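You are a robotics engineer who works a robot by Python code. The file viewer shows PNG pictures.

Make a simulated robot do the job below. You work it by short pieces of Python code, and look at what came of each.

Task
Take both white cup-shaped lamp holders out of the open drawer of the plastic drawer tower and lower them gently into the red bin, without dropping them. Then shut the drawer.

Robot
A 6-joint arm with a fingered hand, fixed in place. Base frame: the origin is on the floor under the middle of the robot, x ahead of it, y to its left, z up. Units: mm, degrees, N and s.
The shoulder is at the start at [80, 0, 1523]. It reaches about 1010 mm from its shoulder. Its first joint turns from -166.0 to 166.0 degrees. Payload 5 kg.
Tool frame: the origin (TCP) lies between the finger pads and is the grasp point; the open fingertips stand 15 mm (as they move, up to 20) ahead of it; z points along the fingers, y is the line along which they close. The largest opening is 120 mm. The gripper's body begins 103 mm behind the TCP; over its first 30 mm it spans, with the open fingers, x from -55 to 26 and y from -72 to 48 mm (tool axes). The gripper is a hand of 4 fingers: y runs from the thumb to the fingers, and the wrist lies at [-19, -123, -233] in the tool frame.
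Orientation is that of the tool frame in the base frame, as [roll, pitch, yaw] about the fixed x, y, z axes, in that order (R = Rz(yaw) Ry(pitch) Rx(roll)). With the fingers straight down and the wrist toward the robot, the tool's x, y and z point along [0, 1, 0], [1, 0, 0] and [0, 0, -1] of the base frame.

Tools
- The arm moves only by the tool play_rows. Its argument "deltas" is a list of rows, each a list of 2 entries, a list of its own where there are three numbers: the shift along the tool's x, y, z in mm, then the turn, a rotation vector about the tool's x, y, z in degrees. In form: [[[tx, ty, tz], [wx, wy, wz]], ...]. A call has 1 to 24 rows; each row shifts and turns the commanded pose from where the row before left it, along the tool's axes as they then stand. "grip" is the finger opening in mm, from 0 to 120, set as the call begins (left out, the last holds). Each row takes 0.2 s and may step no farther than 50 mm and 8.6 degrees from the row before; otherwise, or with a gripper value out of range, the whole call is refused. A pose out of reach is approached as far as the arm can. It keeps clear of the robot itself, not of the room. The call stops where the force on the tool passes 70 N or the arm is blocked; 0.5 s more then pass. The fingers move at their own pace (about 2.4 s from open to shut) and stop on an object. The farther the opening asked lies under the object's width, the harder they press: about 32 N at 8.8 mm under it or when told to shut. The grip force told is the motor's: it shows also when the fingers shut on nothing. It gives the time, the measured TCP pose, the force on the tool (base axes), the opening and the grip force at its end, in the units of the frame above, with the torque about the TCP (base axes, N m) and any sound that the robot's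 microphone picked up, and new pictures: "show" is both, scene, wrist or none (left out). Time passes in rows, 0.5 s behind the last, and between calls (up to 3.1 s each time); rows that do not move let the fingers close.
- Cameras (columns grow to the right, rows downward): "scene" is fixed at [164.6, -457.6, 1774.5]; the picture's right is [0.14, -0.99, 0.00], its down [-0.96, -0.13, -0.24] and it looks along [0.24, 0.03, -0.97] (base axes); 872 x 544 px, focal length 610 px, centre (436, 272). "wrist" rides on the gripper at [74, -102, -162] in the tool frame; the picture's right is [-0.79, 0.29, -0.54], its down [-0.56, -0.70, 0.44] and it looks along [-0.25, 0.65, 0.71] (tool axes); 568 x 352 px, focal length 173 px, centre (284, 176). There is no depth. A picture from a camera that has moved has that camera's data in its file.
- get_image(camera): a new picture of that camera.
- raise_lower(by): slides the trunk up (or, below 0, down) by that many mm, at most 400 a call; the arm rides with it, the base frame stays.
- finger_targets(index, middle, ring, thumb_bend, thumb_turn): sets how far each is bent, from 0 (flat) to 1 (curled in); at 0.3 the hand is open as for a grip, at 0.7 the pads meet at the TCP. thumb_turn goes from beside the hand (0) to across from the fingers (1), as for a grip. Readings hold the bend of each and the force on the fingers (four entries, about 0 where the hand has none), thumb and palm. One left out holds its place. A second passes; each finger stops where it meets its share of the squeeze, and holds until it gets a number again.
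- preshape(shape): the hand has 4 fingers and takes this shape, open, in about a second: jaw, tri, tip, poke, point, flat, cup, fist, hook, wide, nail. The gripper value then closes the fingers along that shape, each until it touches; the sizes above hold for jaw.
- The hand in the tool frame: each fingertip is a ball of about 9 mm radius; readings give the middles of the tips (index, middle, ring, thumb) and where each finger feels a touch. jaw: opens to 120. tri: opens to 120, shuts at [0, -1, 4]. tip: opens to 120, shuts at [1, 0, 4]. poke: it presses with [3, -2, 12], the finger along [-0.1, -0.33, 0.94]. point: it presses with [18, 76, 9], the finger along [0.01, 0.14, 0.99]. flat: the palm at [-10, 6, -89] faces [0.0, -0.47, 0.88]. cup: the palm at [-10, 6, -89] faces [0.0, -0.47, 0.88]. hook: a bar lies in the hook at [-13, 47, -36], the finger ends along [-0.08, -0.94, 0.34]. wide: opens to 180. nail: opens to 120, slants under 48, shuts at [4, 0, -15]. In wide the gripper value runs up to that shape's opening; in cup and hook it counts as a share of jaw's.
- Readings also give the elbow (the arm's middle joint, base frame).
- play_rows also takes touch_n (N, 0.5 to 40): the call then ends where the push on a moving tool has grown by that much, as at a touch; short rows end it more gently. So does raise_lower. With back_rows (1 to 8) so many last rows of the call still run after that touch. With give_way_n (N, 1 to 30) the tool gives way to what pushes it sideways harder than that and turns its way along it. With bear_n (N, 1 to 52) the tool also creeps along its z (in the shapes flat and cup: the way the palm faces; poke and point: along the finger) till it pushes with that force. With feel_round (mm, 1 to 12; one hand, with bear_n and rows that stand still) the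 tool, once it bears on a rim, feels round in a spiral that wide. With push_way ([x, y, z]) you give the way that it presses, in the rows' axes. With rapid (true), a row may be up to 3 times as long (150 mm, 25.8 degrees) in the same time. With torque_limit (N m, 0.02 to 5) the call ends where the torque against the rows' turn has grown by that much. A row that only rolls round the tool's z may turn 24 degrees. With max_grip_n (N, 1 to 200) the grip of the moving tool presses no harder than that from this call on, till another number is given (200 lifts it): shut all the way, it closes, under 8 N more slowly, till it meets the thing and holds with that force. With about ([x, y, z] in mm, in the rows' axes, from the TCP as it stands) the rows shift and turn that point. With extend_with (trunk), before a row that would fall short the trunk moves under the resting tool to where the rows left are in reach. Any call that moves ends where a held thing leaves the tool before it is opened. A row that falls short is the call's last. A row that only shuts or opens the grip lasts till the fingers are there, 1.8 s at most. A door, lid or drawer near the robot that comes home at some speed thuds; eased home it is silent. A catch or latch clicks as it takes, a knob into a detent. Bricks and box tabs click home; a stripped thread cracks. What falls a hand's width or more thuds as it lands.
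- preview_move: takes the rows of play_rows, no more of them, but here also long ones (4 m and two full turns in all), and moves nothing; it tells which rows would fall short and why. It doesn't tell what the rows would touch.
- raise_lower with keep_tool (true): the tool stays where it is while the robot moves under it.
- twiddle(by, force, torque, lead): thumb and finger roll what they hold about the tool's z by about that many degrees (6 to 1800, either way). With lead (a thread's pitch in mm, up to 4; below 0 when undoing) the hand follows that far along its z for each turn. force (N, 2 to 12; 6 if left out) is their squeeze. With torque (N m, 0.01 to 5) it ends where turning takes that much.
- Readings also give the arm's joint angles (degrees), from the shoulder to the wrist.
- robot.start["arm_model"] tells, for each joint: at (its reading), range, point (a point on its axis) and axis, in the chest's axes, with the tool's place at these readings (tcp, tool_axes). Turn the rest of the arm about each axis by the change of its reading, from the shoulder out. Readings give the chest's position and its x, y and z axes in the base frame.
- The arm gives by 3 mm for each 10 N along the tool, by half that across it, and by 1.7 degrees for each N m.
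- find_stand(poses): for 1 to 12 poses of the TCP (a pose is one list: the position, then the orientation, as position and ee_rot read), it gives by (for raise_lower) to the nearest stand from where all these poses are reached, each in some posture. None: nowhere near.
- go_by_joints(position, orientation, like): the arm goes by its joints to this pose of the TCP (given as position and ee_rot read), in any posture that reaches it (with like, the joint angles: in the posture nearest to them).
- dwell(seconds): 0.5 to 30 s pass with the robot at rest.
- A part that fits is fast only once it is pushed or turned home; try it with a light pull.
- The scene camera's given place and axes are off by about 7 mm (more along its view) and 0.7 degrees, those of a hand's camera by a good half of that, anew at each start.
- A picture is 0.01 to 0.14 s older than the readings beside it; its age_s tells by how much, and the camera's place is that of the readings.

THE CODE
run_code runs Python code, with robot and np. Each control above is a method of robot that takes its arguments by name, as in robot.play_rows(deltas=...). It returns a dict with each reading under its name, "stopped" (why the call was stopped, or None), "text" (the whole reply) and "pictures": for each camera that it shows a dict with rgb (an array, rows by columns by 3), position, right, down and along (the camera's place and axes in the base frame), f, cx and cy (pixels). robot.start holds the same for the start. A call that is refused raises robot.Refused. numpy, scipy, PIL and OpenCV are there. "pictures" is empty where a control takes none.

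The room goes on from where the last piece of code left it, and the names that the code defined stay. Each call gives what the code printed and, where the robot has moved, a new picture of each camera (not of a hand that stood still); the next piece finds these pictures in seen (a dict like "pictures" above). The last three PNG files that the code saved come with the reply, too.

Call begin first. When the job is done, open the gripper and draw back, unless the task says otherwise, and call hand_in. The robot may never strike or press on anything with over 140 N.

Request:
begin()

```text
The code runs in /workdir/runs/start0.
t: 0.0
position: [-137.0, -579.4, 1091.9]
ee_rot: [-180.0, 0.0, 90.0]
ft_force: [-0.2, 0.1, -0.5]
wrist_torque: [-0.01, -0.03, 0.02]
gripper_width: 119.9
gripper_force: 0.1
shape: jaw
bend: [0.3, 0.3, 0.3, 0.3, 0.97]
finger forces: [0.0, 0.0, 0.0, 0.1, 0.0, 0.0]
fingertips: [[8.3, 68.4, 4.0], [-14.1, 68.9, 4.6], [-36.0, 68.6, 0.2], [0.3, -69.1, 1.7]]
joint angles: [119.6, 52.8, 0.0, 46.7, 35.3, -115.2, -108.7]
elbow: [-92.2, -301.4, 1305.8]
trunk travel left (down, up): [-802.0, 38.0]
chest position: [0.2, 0.0, 1523.0]
chest axes: [[1.0, 0.0002, 0.0], [-0.0002, 1.0, 0.0002], [0.0, -0.0002, 1.0]]
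at 0 s; pictures: scene, wrist
```

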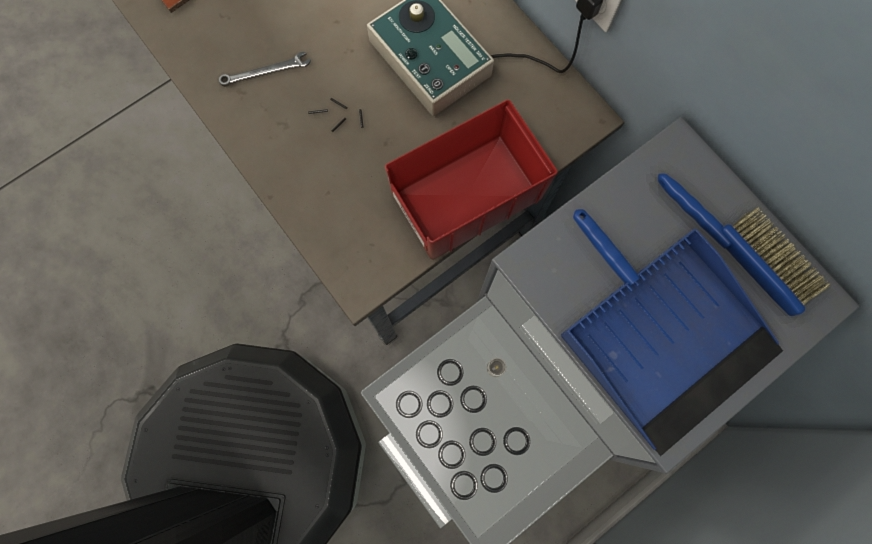

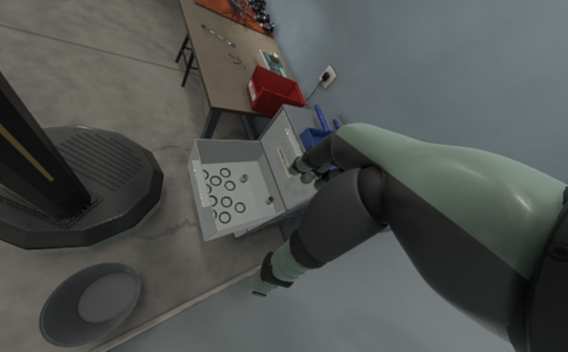

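```python
from PIL import Image
import numpy as np, json
print(robot.start.keys())
for k,v in robot.start.items():
    if k!='pictures': print(k, v)
P=robot.start['pictures']
for c in P:
    print(c,{k:v for k,v in P[c].items() if k!='rgb'})
def crop(rgb,box,scale,name):
    im=Image.fromarray(rgb).crop(box)
    im=im.resize((int(im.width*scale),int(im.height*scale)),Image.LANCZOS)
    im.save(name)
crop(P['scene']['rgb'],(340,260,680,544),4,'a.png')
crop(P['wrist']['rgb'],(170,110,340,260),7,'b.png')
```

```text
dict_keys(['stopped', 'text', 't', 'position', 'ee_rot', 'ft_force', 'wrist_torque', 'gripper_width', 'gripper_force', 'shape', 'bend', 'finger forces', 'fingertips', 'joint angles', 'elbow', 'trunk travel left (down, up)', 'chest position', 'chest axes', 'pictures', 'arm_model'])
stopped None
text t: 0.0
position: [-137.0, -579.4, 1091.9]
ee_rot: [-180.0, 0.0, 90.0]
ft_force: [-0.2, 0.1, -0.5]
wrist_torque: [-0.01, -0.03, 0.02]
gripper_width: 119.9
gripper_force: 0.1
shape: jaw
bend: [0.3, 0.3, 0.3, 0.3, 0.97]
finger forces: [0.0, 0.0, 0.0, 0.1, 0.0, 0.0]
fingertips: [[8.3, 68.4, 4.0], [-14.1, 68.9, 4.6], [-36.0, 68.6, 0.2], [0.3, -69.1, 1.7]]
joint angles: [119.6, 52.8, 0.0, 46.7, 35.3, -115.2, -108.7]
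elbow: [-92.2, -301.4, 1305.8]
trunk travel left (down, up): [-802.0, 38.0]
chest position: [0.2, 0.0, 1523.0]
chest axes: [[1.0, 0.0002, 0.0], [-0.0002, 1.0, 0.0002], [0.0, -0.0002, 1.0]]
t 0.0
position [-137.0, -579.4, 1091.9]
ee_rot [-180.0, 0.0, 90.0]
ft_force [-0.2, 0.1, -0.5]
wrist_torque [-0.01, -0.03, 0.02]
gripper_width 119.9
gripper_force 0.1
shape jaw
bend [0.3, 0.3, 0.3, 0.3, 0.97]
finger forces [0.0, 0.0, 0.0, 0.1, 0.0, 0.0]
fingertips [[8.3, 68.4, 4.0], [-14.1, 68.9, 4.6], [-36.0, 68.6, 0.2], [0.3, -69.1, 1.7]]
joint angles [119.6, 52.8, 0.0, 46.7, 35.3, -115.2, -108.7]
elbow [-92.2, -301.4, 1305.8]
trunk travel left (down, up) [-802.0, 38.0]
chest position [0.2, 0.0, 1523.0]
chest axes [[1.0, 0.0002, 0.0], [-0.0002, 1.0, 0.0002], [0.0, -0.0002, 1.0]]
arm_model {'at': [119.63, 52.78, 0.0, 46.71, 35.31, -115.17, -108.71], 'range': [[-164.0, 164.0], [-66.0, 124.0], [0.0, 0.0], [2.0, 147.0], [-164.0, 164.0], [-115.0, 115.0], [-172.0, 172.0]], 'point': [[80.0, 0.4, 105.1], [80.0, 0.3, 0.1], [31.9, -84.2, -73.8], [-91.8, -301.9, -215.3], [-148.0, -400.7, -235.5], [-260.7, -598.8, -197.4], [-218.6, -598.8, -253.3]], 'axis': [[0.0, -0.0002, -1.0], [-0.8692, 0.4944, -0.0001], [0.0, 0.0, 0.0], [-0.8692, 0.4944, -0.0001], [-0.4876, -0.8573, 0.165], [-0.7565, 0.3205, -0.5701], [0.6019, 0.0, -0.7986]], 'slides': [False, False, False, False, False, False, False], 'tcp': [-137.8, -579.4, -430.4], 'tool_axes': [[-0.0002, 1.0, -0.0002], [1.0, 0.0002, 0.0001], [0.0001, -0.0002, -1.0]]}
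scene {'position': array([ 164.6, -457.6, 1774.5]), 'right': array([ 0.1389, -0.9903,  0.    ]), 'down': array([-0.9609, -0.1348, -0.242 ]), 'along': array([ 0.2397,  0.0336, -0.9703]), 'f': 610.2, 'cx': 436.0, 'cy': 272.0, 'age_s': 0.086}
wrist {'position': array([-238.6, -506. , 1253.4]), 'right': array([ 0.2876, -0.7895,  0.5422]), 'down': array([-0.6999, -0.5597, -0.4438]), 'along': array([ 0.6538, -0.2519, -0.7136]), 'f': 172.6, 'cx': 284.0, 'cy': 176.0, 'age_s': 0.094}
at 0 s; pictures: a.png, b.png
```

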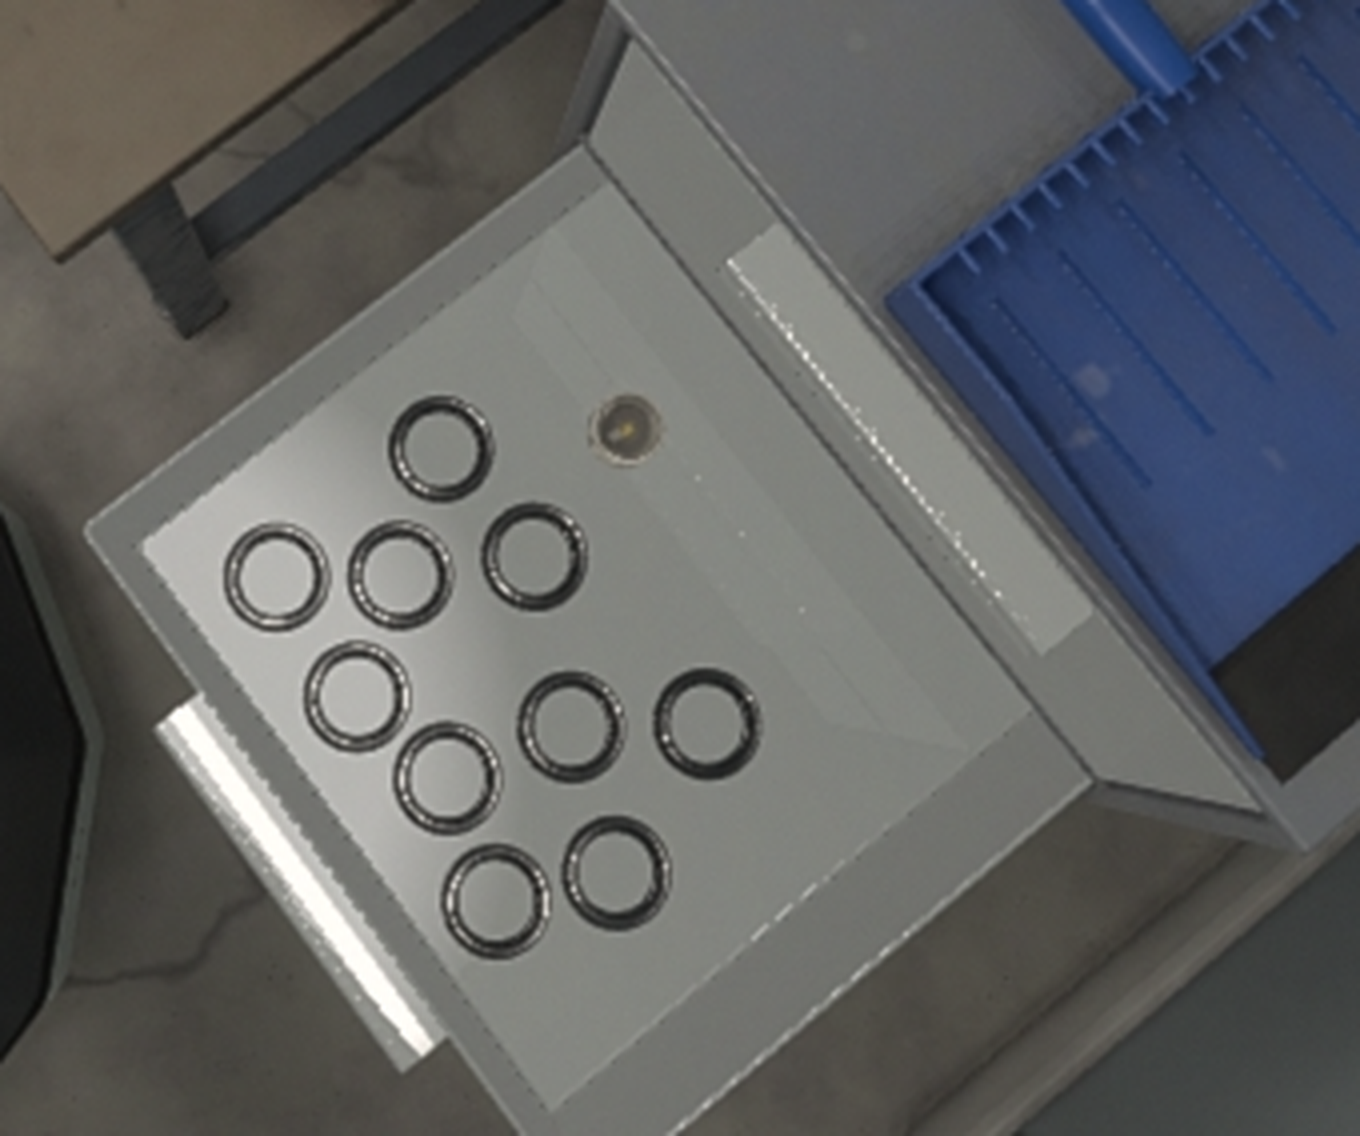

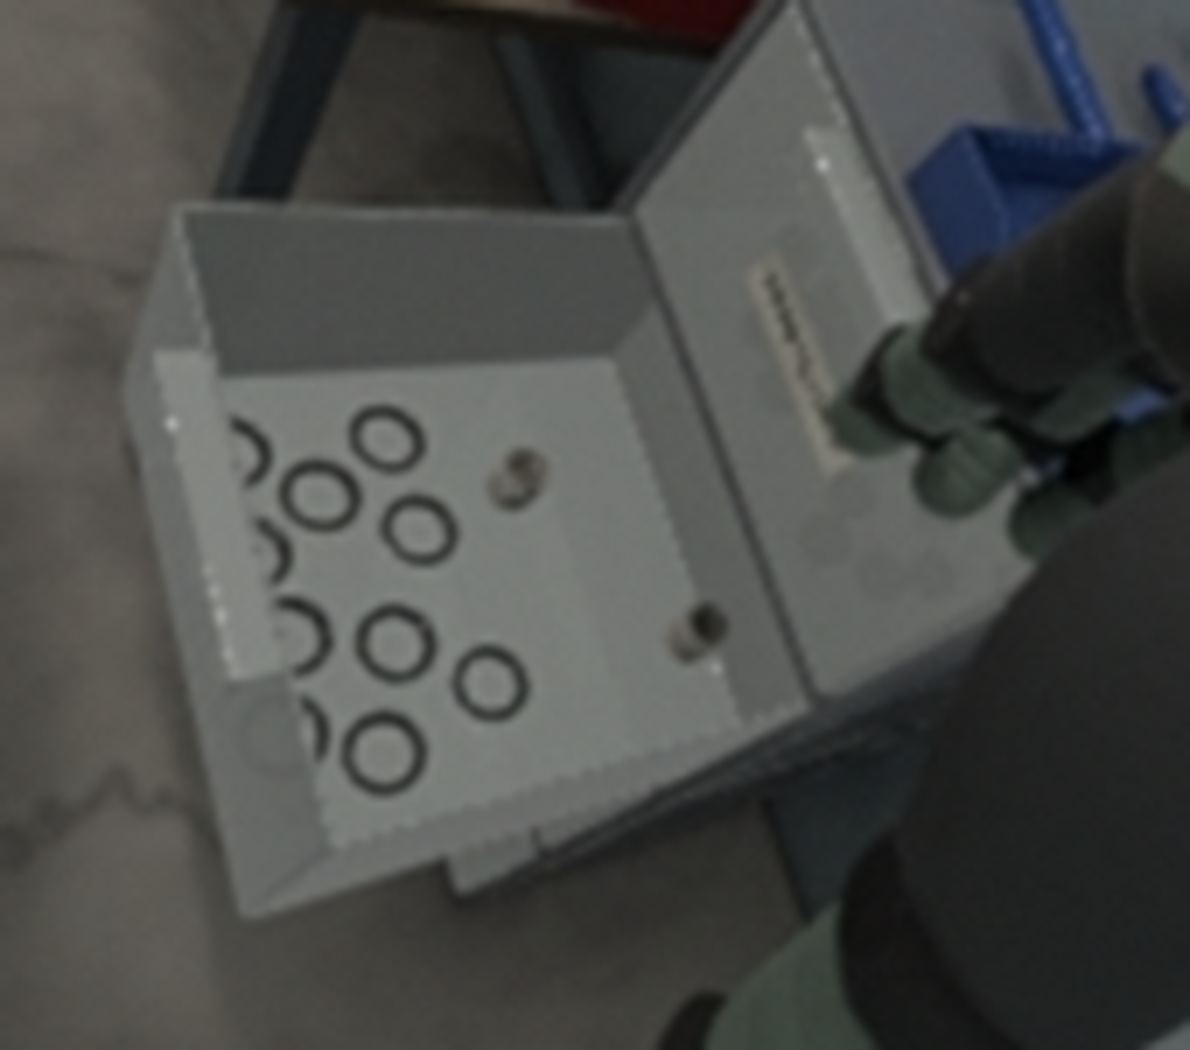

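```python
from scipy.spatial.transform import Rotation as Rot
def ray(c,u,v):
    d=np.array(c['along'])+np.array(c['right'])*(u-c['cx'])/c['f']+np.array(c['down'])*(v-c['cy'])/c['f']
    return np.array(c['position'],float), d/np.linalg.norm(d)
def tri(*obs):
    A=np.zeros((3,3));b=np.zeros(3);rs=[]
    for c,u,v in obs:
        o,d=ray(c,u,v);M=np.eye(3)-np.outer(d,d);A+=M;b+=M@o;rs.append((o,M))
    p=np.linalg.solve(A,b)
    return np.round(p,1),[round(float(np.linalg.norm(M@(p-o))),1) for o,M in rs]
def onz(c,u,v,z):
    o,d=ray(c,u,v);return np.round(o+d*(z-o[2])/d[2],1)
def proj(c,p):
    q=np.array(p,float)-c['position'];z=q@c['along']
    return np.array([c['cx']+c['f']*(q@c['right'])/z,c['cy']+c['f']*(q@c['down'])/z])
S0=P['scene'];W0=P['wrist']
s=lambda x,y:(S0,340+x/4,260+y/4)
w=lambda x,y:(W0,170+x/7,110+y/7)
print('holder1 top',tri(s(625,430),w(525,467)))
print('ring A',tri(s(441,448),w(387,439)))
print('ring B',tri(s(534,556),w(419,529)))
print('ring C',tri(s(708,723),w(491,683)))
print('ring D',tri(s(616,872),w(384,752)))
print('ring E',tri(s(571,726),w(396,643)))
print('ring F',tri(s(401,574),w(320,495)))
print('drawer front-left top',tri(s(86,530),w(178,207)))
print('drawer left top at tower',tri(s(588,143),w(634,214)))
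print('drawer right top at tower',tri(s(1095,782),w(815,700)))
print('handle left outer',tri(s(157,722),w(155,353)))
print('handle right outer',tri(s(404,1072),w(230,680)))
print('upper handle left outer',tri(s(727,262),w(808,130)))
crop(S0['rgb'],(370,80,580,280),5,'a.png')
crop(W0['rgb'],(170,0,380,180),6,'b.png')
crop(S0['rgb'],(440,90,872,544),2.5,'c.png')
```

```text
holder1 top (array([ 296. , -570.8,  488.5]), [4.4, 4.4])
ring A (array([ 277.3, -477. ,  446.7]), [4.2, 4.2])
ring B (array([ 227.5, -533.5,  446.2]), [3.9, 3.9])
ring C (array([ 154.6, -635.2,  443.6]), [4.2, 4.2])
ring D (array([  73.9, -595.7,  441.6]), [3.7, 3.7])
ring E (array([ 143.3, -563.7,  443.7]), [3.9, 3.9])
ring F (array([ 208.6, -463.9,  445.7]), [3.3, 3.3])
drawer front-left top (array([ 202. , -319.5,  647.5]), [3.5, 3.5])
drawer left top at tower (array([ 408.3, -525.5,  659.3]), [6.0, 6.0])
drawer right top at tower (array([ 153.5, -780.6,  655.9]), [6.2, 6.2])
handle left outer (array([ 122.9, -363. ,  635.9]), [2.6, 2.6])
handle right outer (array([  -7.7, -492.9,  635.5]), [2.3, 2.3])
upper handle left outer (array([ 325.4, -570.6,  862.8]), [5.0, 5.0])
at 0 s; pictures: a.png, b.png, c.png
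```

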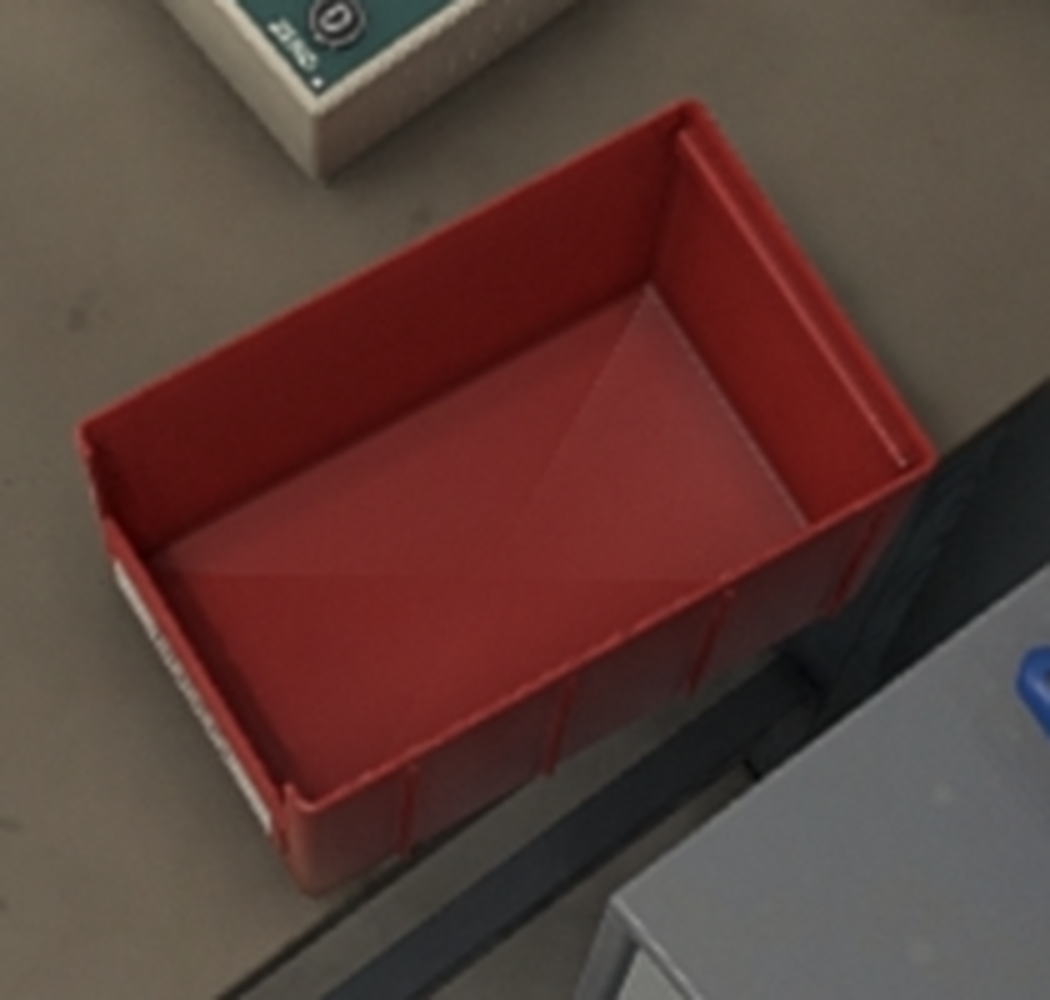

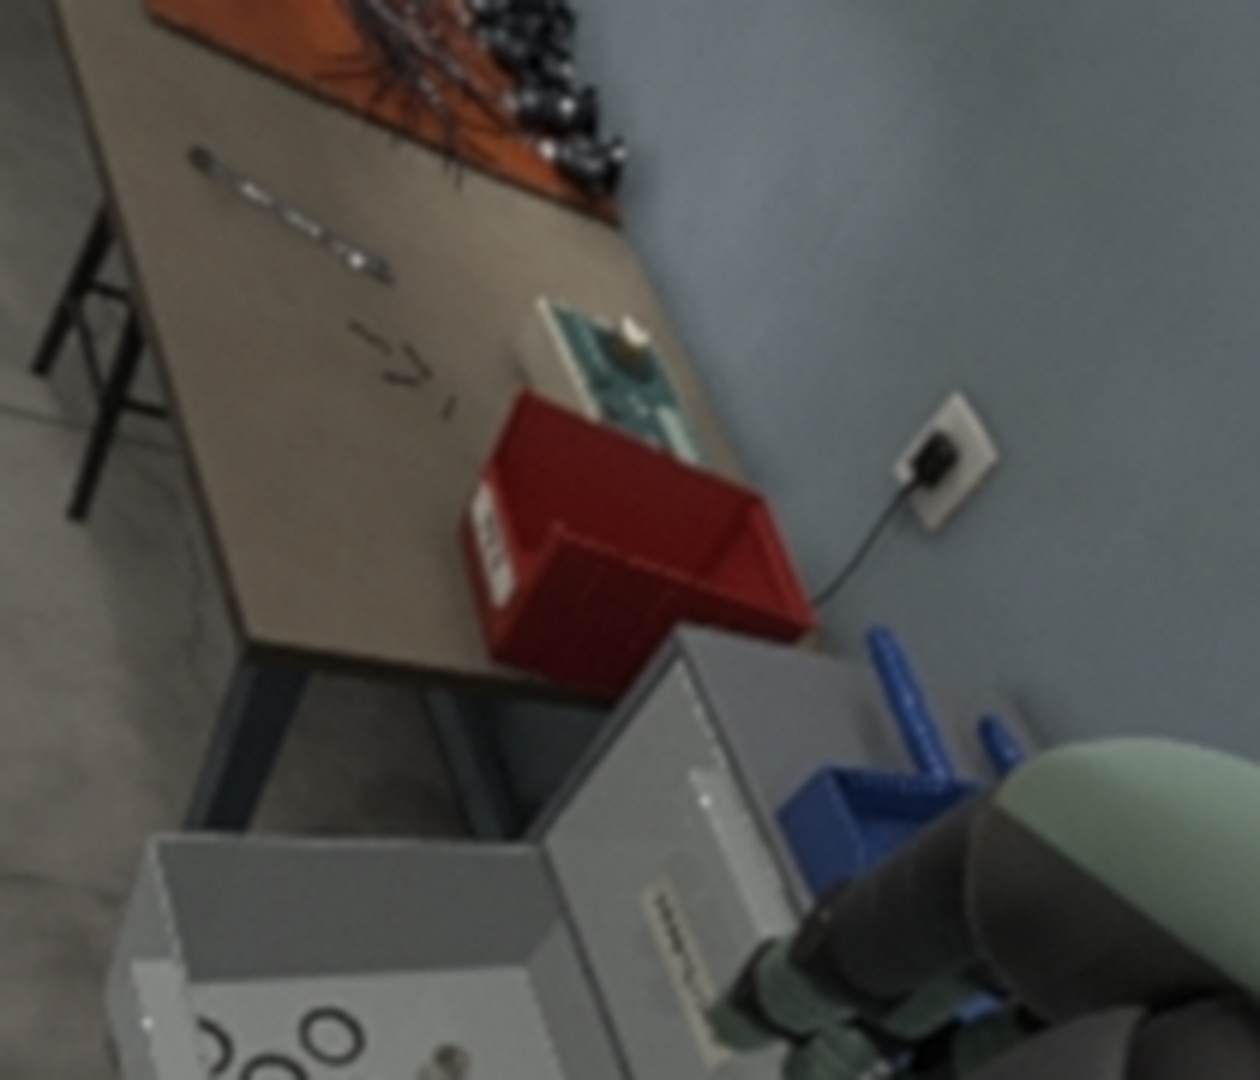

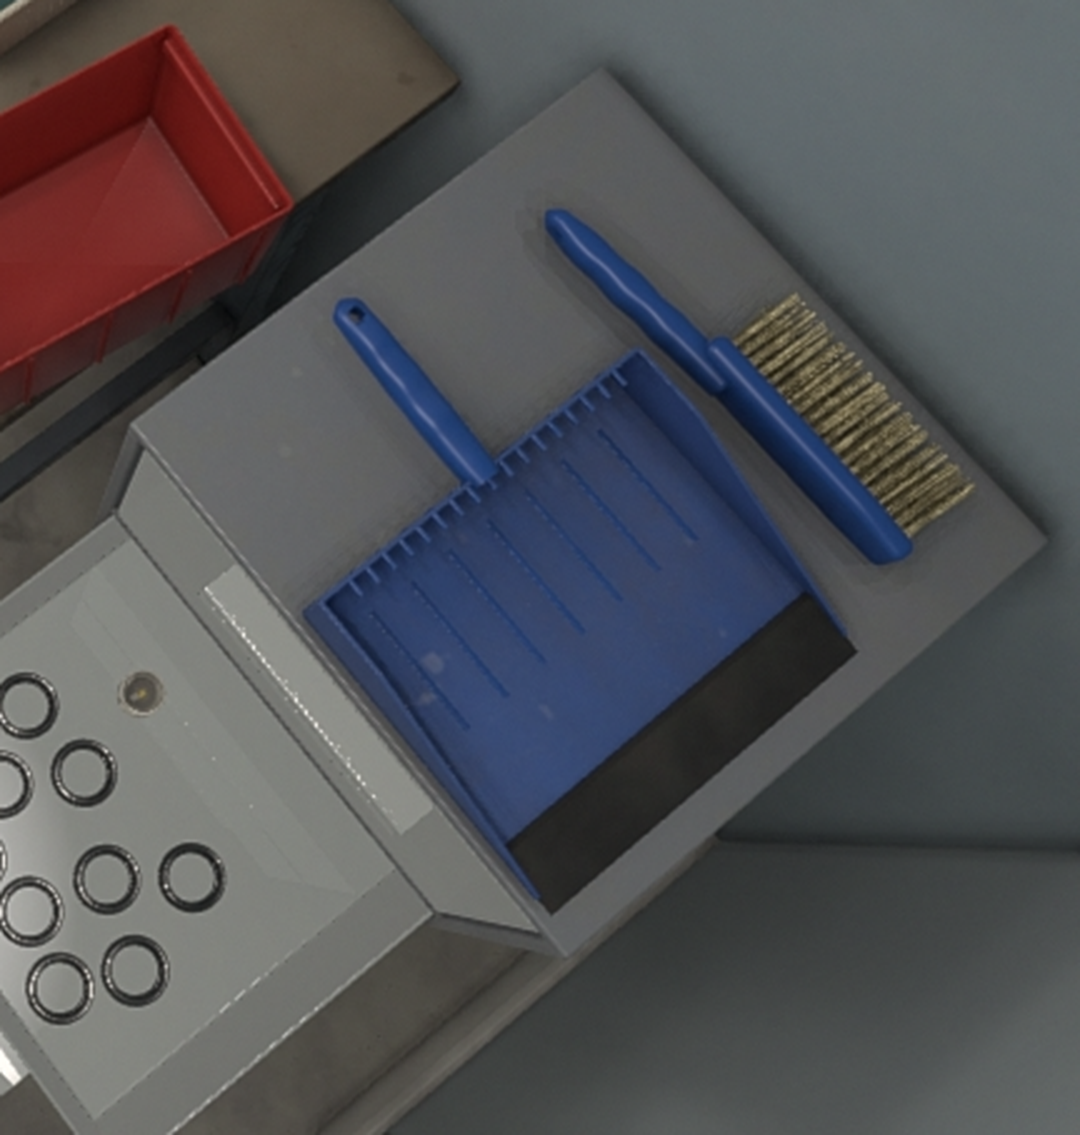

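```python
s2=lambda x,y:(S0,370+x/5,80+y/5)
w2=lambda x,y:(W0,170+x/6,y/6)
print('bin FL top',tri(s2(80,428),w2(524,395)))
print('bin FR top',tri(s2(302,805),w2(562,530)))
print('bin BL top',tri(s2(695,100),w2(765,495)))
print('bin BR top',tri(s2(935,460),w2(812,625)))
print('bin FR bottom',tri(s2(310,893),w2(497,660)))
print('tower top FL',tri(s2(615,900),w2(678,628)))
print('table corner',tri((S0,355,323),w2(248,638)))
for nm,(u,v) in dict(FL=(493,260),FR=(667,472),BR=(859,306),BL=(682,118)).items(): print(nm,onz(S0,u,v,885))
for z in (480,490): print('h2 top',onz(*w(708,622),z))
print('h2 bot',onz(*w(688,645),442),'h1 bot',onz(*w(510,490),442))
print('floor back left',onz(*w(615,358),442),'floor back right-ish',onz(*w(742,720),442))
print('floor front left',onz(*s(140,548),442),'floor front right',onz(*s(553,1108),442))
```

```text
bin FL top (array([ 552. , -329.1,  868.4]), [6.6, 6.6])
bin FR top (array([ 435.8, -415.1,  871.5]), [4.2, 4.2])
bin BL top (array([ 691.4, -509.8,  873.4]), [5.4, 5.4])
bin BR top (array([ 578.1, -598.8,  868.3]), [4.2, 4.2])
bin FR bottom (array([ 440.7, -418. ,  751.6]), [6.1, 6.1])
tower top FL (array([ 415.6, -513.4,  882.5]), [3.8, 3.8])
table corner (array([ 312.4, -297.7,  737.7]), [1.1, 1.1])
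FL [ 414.8 -509.4  885. ]
FR [ 145.4 -784.3  885. ]
BR [  420.  -1054.7   885. ]
BL [ 691.1 -782.   885. ]
h2 top [ 275.  -760.3  480. ]
h2 top [ 268.3 -757.   490. ]
h2 bot [ 271.2 -764.8  442. ] h1 bot [ 302.6 -578.9  442. ]
floor back left [ 479.6 -596.1  442. ] floor back right-ish [ 239.4 -831.9  442. ]
floor front left [ 202.5 -320.4  442. ] floor front right [ -43.5 -573.5  442. ]
at 0 s; pictures: none, as the robot has not moved
```

```python
import time
A_=np.array([1,-1,0])/np.sqrt(2);B_=np.array([1,1,0])/np.sqrt(2);U_=np.array([0,0,1.])
D=np.stack([A_,B_,U_],1)
def d2b(p): return D@np.array(p,float)
def b2d(p): return np.round(D.T@np.array(p,float),1)
print('wall right base',b2d(onz(S0,610,520,0)),b2d(onz(S0,690,455,0)))
print('wall back at table',b2d(onz(S0,623,125,745)))
for nm,p in dict(FL=[552,-329,868],FR=[436,-415,871],BL=[691,-510,873],BR=[578,-599,868]).items(): print('bin',nm,b2d(p))
AM=robot.start['arm_model']
q0=np.array(AM['at']);PT=np.array(AM['point']);AX=np.array(AM['axis']);RG=np.array(AM['range'])
def fk(q,cz=1523.):
    R=np.eye(3);t=np.zeros(3);pts=[]
    for i in range(7):
        pts.append(R@PT[i]+t)
        if i==2: continue
        ax=R@AX[i];ax/=np.linalg.norm(ax);p=R@PT[i]+t
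        Ri=Rot.from_rotvec(ax*np.radians(q[i]-q0[i])).as_matrix()
        R=Ri@R;t=Ri@(t-p)+p
    off=np.array([0,0,cz])
    return R@np.array(AM['tcp'])+t+off, R@np.array(AM['tool_axes']).T, np.array(pts)+off
from scipy.optimize import least_squares
IDX=[0,1,3,4,5,6]
def ik(p,R,qi,cz):
    def f(x):
        q=np.zeros(7);q[IDX]=x
        pp,RR,_=fk(q,cz)
        return np.r_[pp-p,200*Rot.from_matrix(RR@R.T).as_rotvec()]
    x0=np.clip(np.array(qi,float)[IDX],RG[IDX,0]+.01,RG[IDX,1]-.01)
    r=least_squares(f,x0,bounds=(RG[IDX,0],RG[IDX,1]))
    q=np.zeros(7);q[IDX]=r.x
    return np.round(q,1),round(float(np.linalg.norm(r.fun)),1)
def Rof(r): return Rot.from_euler('xyz',r['ee_rot'],degrees=True).as_matrix()
def ori(yaw=0,tilt=0,side=0):
    # yaw 0: tool y along +a, z down; yaw>0 turns y toward +b; tilt>0 points the fingers toward +a; side>0 points them toward +b
    R0=np.stack([B_,A_,-U_],1)
    return Rot.from_rotvec(A_*np.radians(side)).as_matrix()@Rot.from_rotvec(-B_*np.radians(tilt)).as_matrix()@Rot.from_rotvec(U_*np.radians(yaw)).as_matrix()@R0
def eul(R): return [float(x) for x in Rot.from_matrix(R).as_euler('xyz',degrees=True)]
last=robot.start
def rows_to(p,R,step=25,astep=5,frm=None):
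    p0,R0=(np.array(last['position']),Rof(last)) if frm is None else frm
    rv=Rot.from_matrix(R0.T@R).as_rotvec()
    n=max(1,int(np.ceil(max(np.linalg.norm(p-p0)/step,np.degrees(np.linalg.norm(rv))/astep))))
    rows=[];Rc=R0
    for i in range(n):
        rows.append([[float(x) for x in Rc.T@((p-p0)/n)],[float(x) for x in np.degrees(rv/n)]])
        Rc=Rc@Rot.from_rotvec(rv/n).as_matrix()
    return rows
def rep(r):
    print('t',r['t'],'d',b2d(r['position']),'rot',r['ee_rot'],'F(d)',b2d(r['ft_force']),'T',r['wrist_torque'],'w',r['gripper_width'],'gf',r['gripper_force'],'ff',r['finger forces'],'q',r['joint angles'],'cz',r['chest position'][2],'stopped',r['stopped'])
    for l in r['text'].split('\n'):
        if l.split(':')[0] not in r: print('   >',l)
def go(pd,R=None,step=25,astep=5,**kw):
    global last
    R=Rof(last) if R is None else R
    rows=rows_to(d2b(pd),R,step,astep)
    for i in range(0,len(rows),24):
        last=robot.play_rows(deltas=rows[i:i+24],**kw)
        if last['stopped']: break
    rep(last);return last
for cz in (1523,1400,1300,1200,1100):
    for pd in ([500,-270,950],[500,-270,750],[540,-194,470],[400,-260,620]):
        q,e=ik(d2b(pd),ori(),[80,30,0,40,0,-60,-90],cz)
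        print(cz,pd,q,e,b2d(fk(q,cz)[2][3]))
print(robot.preview_move(deltas=rows_to(d2b([480,-270,1000]),ori(),100,20))['text'])
```

```text
wall right base [ 665.8 -694.2    0. ] [ 955.4 -700.1    0. ]
wall back at table [1039.5   13.4  745. ]
bin FL [623.  157.7 868. ]
bin FR [601.7  14.8 871. ]
bin BL [849.2 128.  873. ]
bin BR [832.3 -14.8 868. ]
1523 [500, -270, 950] [ 92.2  13.6   0.   90.8  26.8 -78.5 -46.5] 0.0 [ 147.1  -41.  1136.5]
1523 [500, -270, 750] [ 92.2  20.    0.   46.6  37.8 -46.1 -69. ] 0.0 [ 175.8  -72.  1153.8]
1523 [540, -194, 470] [  76.5   22.4    0.    11.9   96.7   -8.9 -123.9] 176.4 [ 219.2  -42.9 1161.5]
1523 [400, -260, 620] [  99.9   24.9    0.    11.9   68.4  -28.5 -114.1] 25.8 [ 175.2 -112.2 1170.2]
1400 [500, -270, 950] [ 92.2  18.7   0.  104.9  26.3 -95.8 -37.9] 0.0 [ 170.   -65.8 1026.9]
1400 [500, -270, 750] [ 92.2  13.3   0.   78.2  28.6 -67.2 -52.7] 0.0 [ 145.7  -39.5 1012.8]
1400 [540, -194, 470] [  78.6   26.5    0.    11.9   77.   -14.  -104.8] 73.0 [ 236.6  -62.9 1053.1]
1400 [400, -260, 620] [101.7   7.9   0.   62.7  38.  -54.8 -74.8] 0.0 [ 108.2  -22.  1002.2]
1300 [500, -270, 950] [  92.2   26.8    0.   111.8   27.9 -109.1  -30.9] 0.0 [ 204.6 -103.2  954.2]
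1300 [500, -270, 750] [ 92.2  14.1   0.   93.9  26.5 -81.8 -44.8] 0.0 [149.3 -43.5 914.7]
1300 [540, -194, 470] [ 81.8  27.    0.   22.   51.5 -27.5 -79. ] 0.0 [232.  -74.5 955. ]
1300 [400, -260, 620] [101.7   3.4   0.   85.9  32.3 -70.1 -62.7] 0.0 [ 90.9   4.3 896. ]
1200 [500, -270, 950] [  93.4   34.3    0.   116.3   32.8 -115.   -24.2] 21.2 [ 230.  -138.6  885.6]
1200 [500, -270, 750] [ 92.2  18.7   0.  104.9  26.3 -95.8 -37.9] 0.0 [170.  -65.8 826.9]
1200 [540, -194, 470] [ 81.8  12.5   0.   65.5  27.9 -50.5 -49.5] 0.0 [157.3 -18.6 811. ]
1200 [400, -260, 620] [101.7   3.7   0.  102.3  30.4 -84.4 -53.8] 0.0 [ 92.1   2.6 796.3]
1100 [500, -270, 950] [  96.7   42.1    0.   117.7   42.5 -115.   -16.6] 55.0 [ 243.4 -179.9  824. ]
1100 [500, -270, 750] [  92.2   26.8    0.   111.8   27.9 -109.1  -30.9] 0.0 [ 204.6 -103.2  754.2]
1100 [540, -194, 470] [ 81.8  10.    0.   86.   23.1 -66.7 -40.5] 0.0 [143.6  -8.3 705.9]
1100 [400, -260, 620] [101.7   8.    0.  114.6  30.6 -98.8 -45.4] 0.0 [108.6 -22.6 702.3]
every row is in reach
fingertips at the last pose, as now bent (base frame): [[201.0, -573.0, 996.0], [187.0, -589.0, 995.0], [171.0, -605.0, 1000.0], [99.0, -482.0, 998.0]]
at 0 s; pictures: scene, wrist
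```

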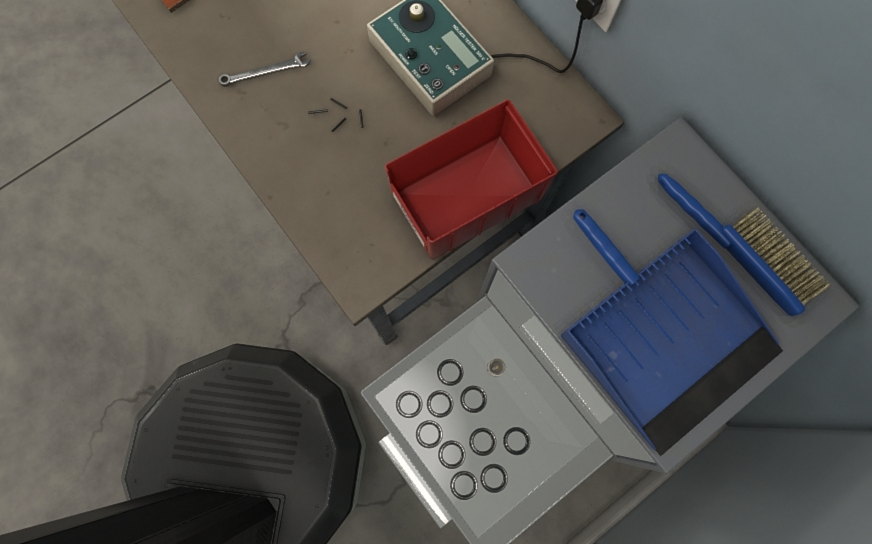

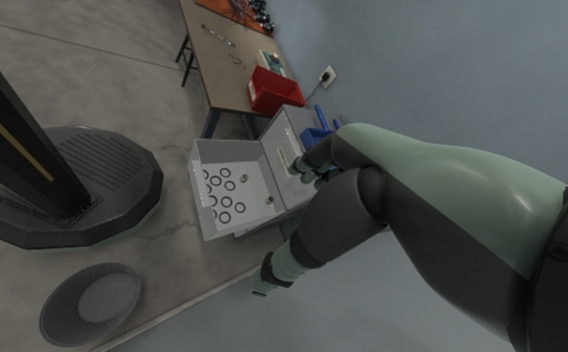

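```python
r=go([480,-270,1000],ori(),step=30,astep=5,show='both')
V1=r['pictures']
r=go([480,-270,800],ori(),step=25,show='both')
V2=r['pictures']
crop(V1['wrist']['rgb'],(0,0,568,352),2.5,'a.png')
crop(V2['wrist']['rgb'],(0,0,568,352),2.5,'b.png')
```

```text
t 2.9 d [ 481.  -271.9 1003.2] rot [179.8, -0.2, 44.7] F(d) [-0.4  1.1  0.1] T [-0.02, -0.03, 0.01] w 119.8 gf 0.1 ff [0.0, 0.0, 0.0, 0.0, 0.0, 0.0] q [94.1, 13.4, 0.0, 100.1, 27.2, -87.3, -43.8] cz 1523.6 stopped None
t 5.2 d [ 478.2 -269.9  797.7] rot [-179.7, 0.0, 45.4] F(d) [ 0.3 -0.4  0.5] T [0.04, 0.0, -0.02] w 119.8 gf 0.1 ff [0.0, 0.0, 0.1, 0.0, 0.1, 0.0] q [94.0, 13.7, 0.0, 64.7, 32.7, -57.1, -62.2] cz 1523.1 stopped None
at 5 s; pictures: scene, wrist, a.png, b.png
```

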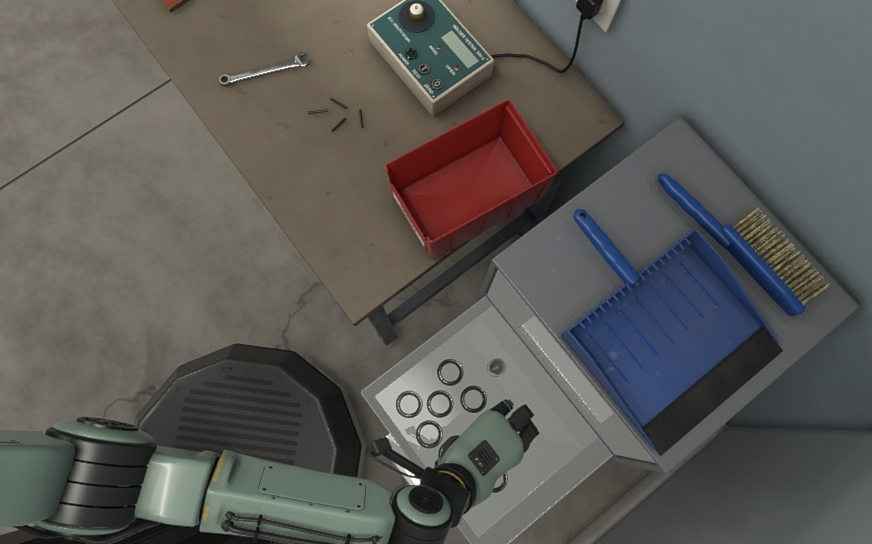

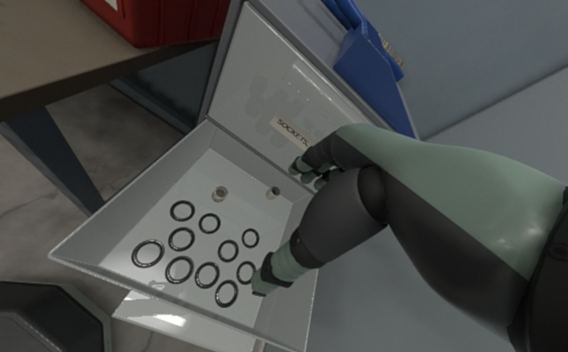

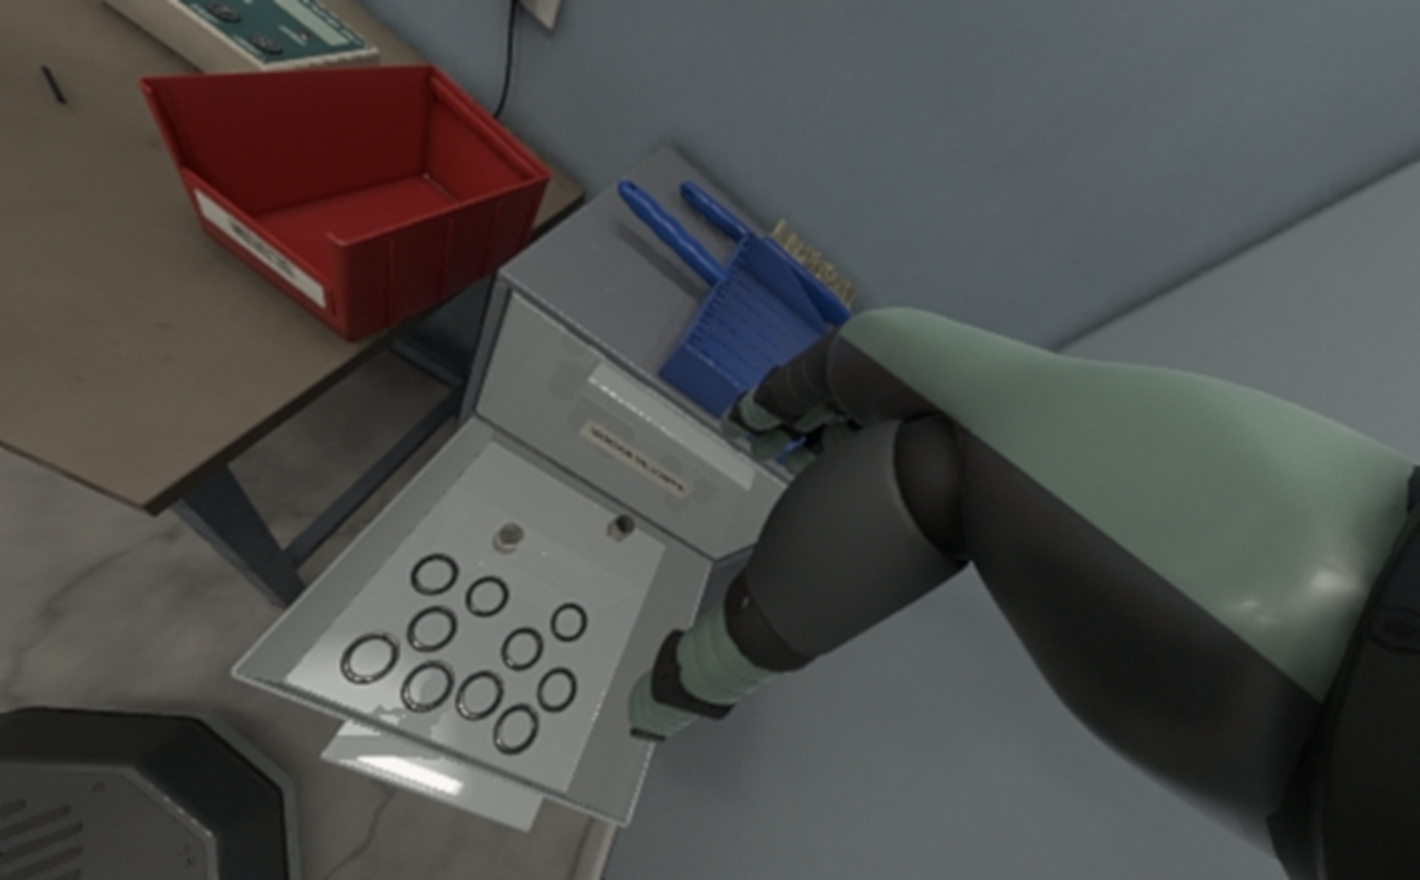

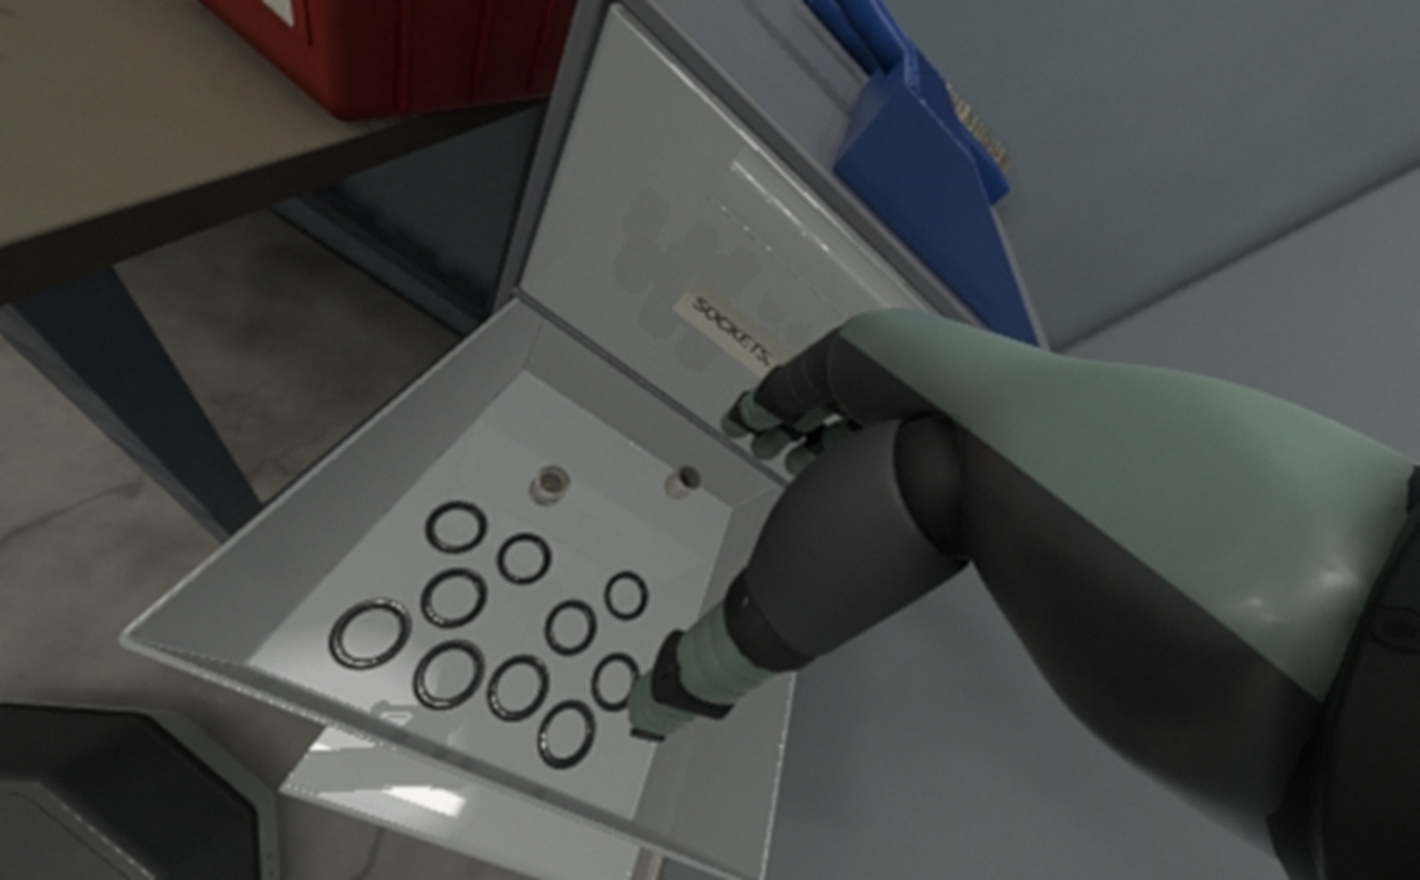

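```python
last=robot.raise_lower(by=-230,keep_tool=True);rep(last)
r=go([530,-270,640],ori(),step=20,show='both')
V3=r['pictures']
r=go([560,-290,570],ori(),step=15,show='both')
V4=r['pictures']
crop(V3['wrist']['rgb'],(0,0,568,352),2.5,'a.png')
crop(V4['wrist']['rgb'],(150,70,330,220),7,'b.png')
```

```text
t 9.1 d [ 478.4 -270.2  798. ] rot [-179.8, 0.1, 45.3] F(d) [ 0.1 -0.4 -0.2] T [-0.02, -0.02, 0.02] w 119.8 gf 0.1 ff [0.0, 0.0, 0.1, 0.1, 0.1, 0.0] q [94.0, 14.3, 0.0, 102.9, 27.0, -91.0, -42.5] cz 1293.4 stopped None
t 11.3 d [ 530.8 -271.7  640.1] rot [-179.9, 0.0, 44.9] F(d) [ 0.2 -0.1  0.5] T [-0.01, 0.0, 0.02] w 119.8 gf 0.1 ff [0.1, 0.1, 0.0, 0.0, 0.1, 0.0] q [89.5, 16.8, 0.0, 72.6, 27.8, -64.0, -51.1] cz 1293.4 stopped None
t 13.0 d [ 561.4 -287.8  567.6] rot [-179.9, 0.0, 44.9] F(d) [1.1 0.2 0. ] T [0.0, 0.0, -0.01] w 119.8 gf 0.1 ff [0.0, 0.0, 0.0, 0.0, 0.1, 0.0] q [88.6, 26.4, 0.0, 44.8, 33.7, -47.9, -61.3] cz 1293.4 stopped None
at 13 s; pictures: scene, wrist, a.png, b.png
```

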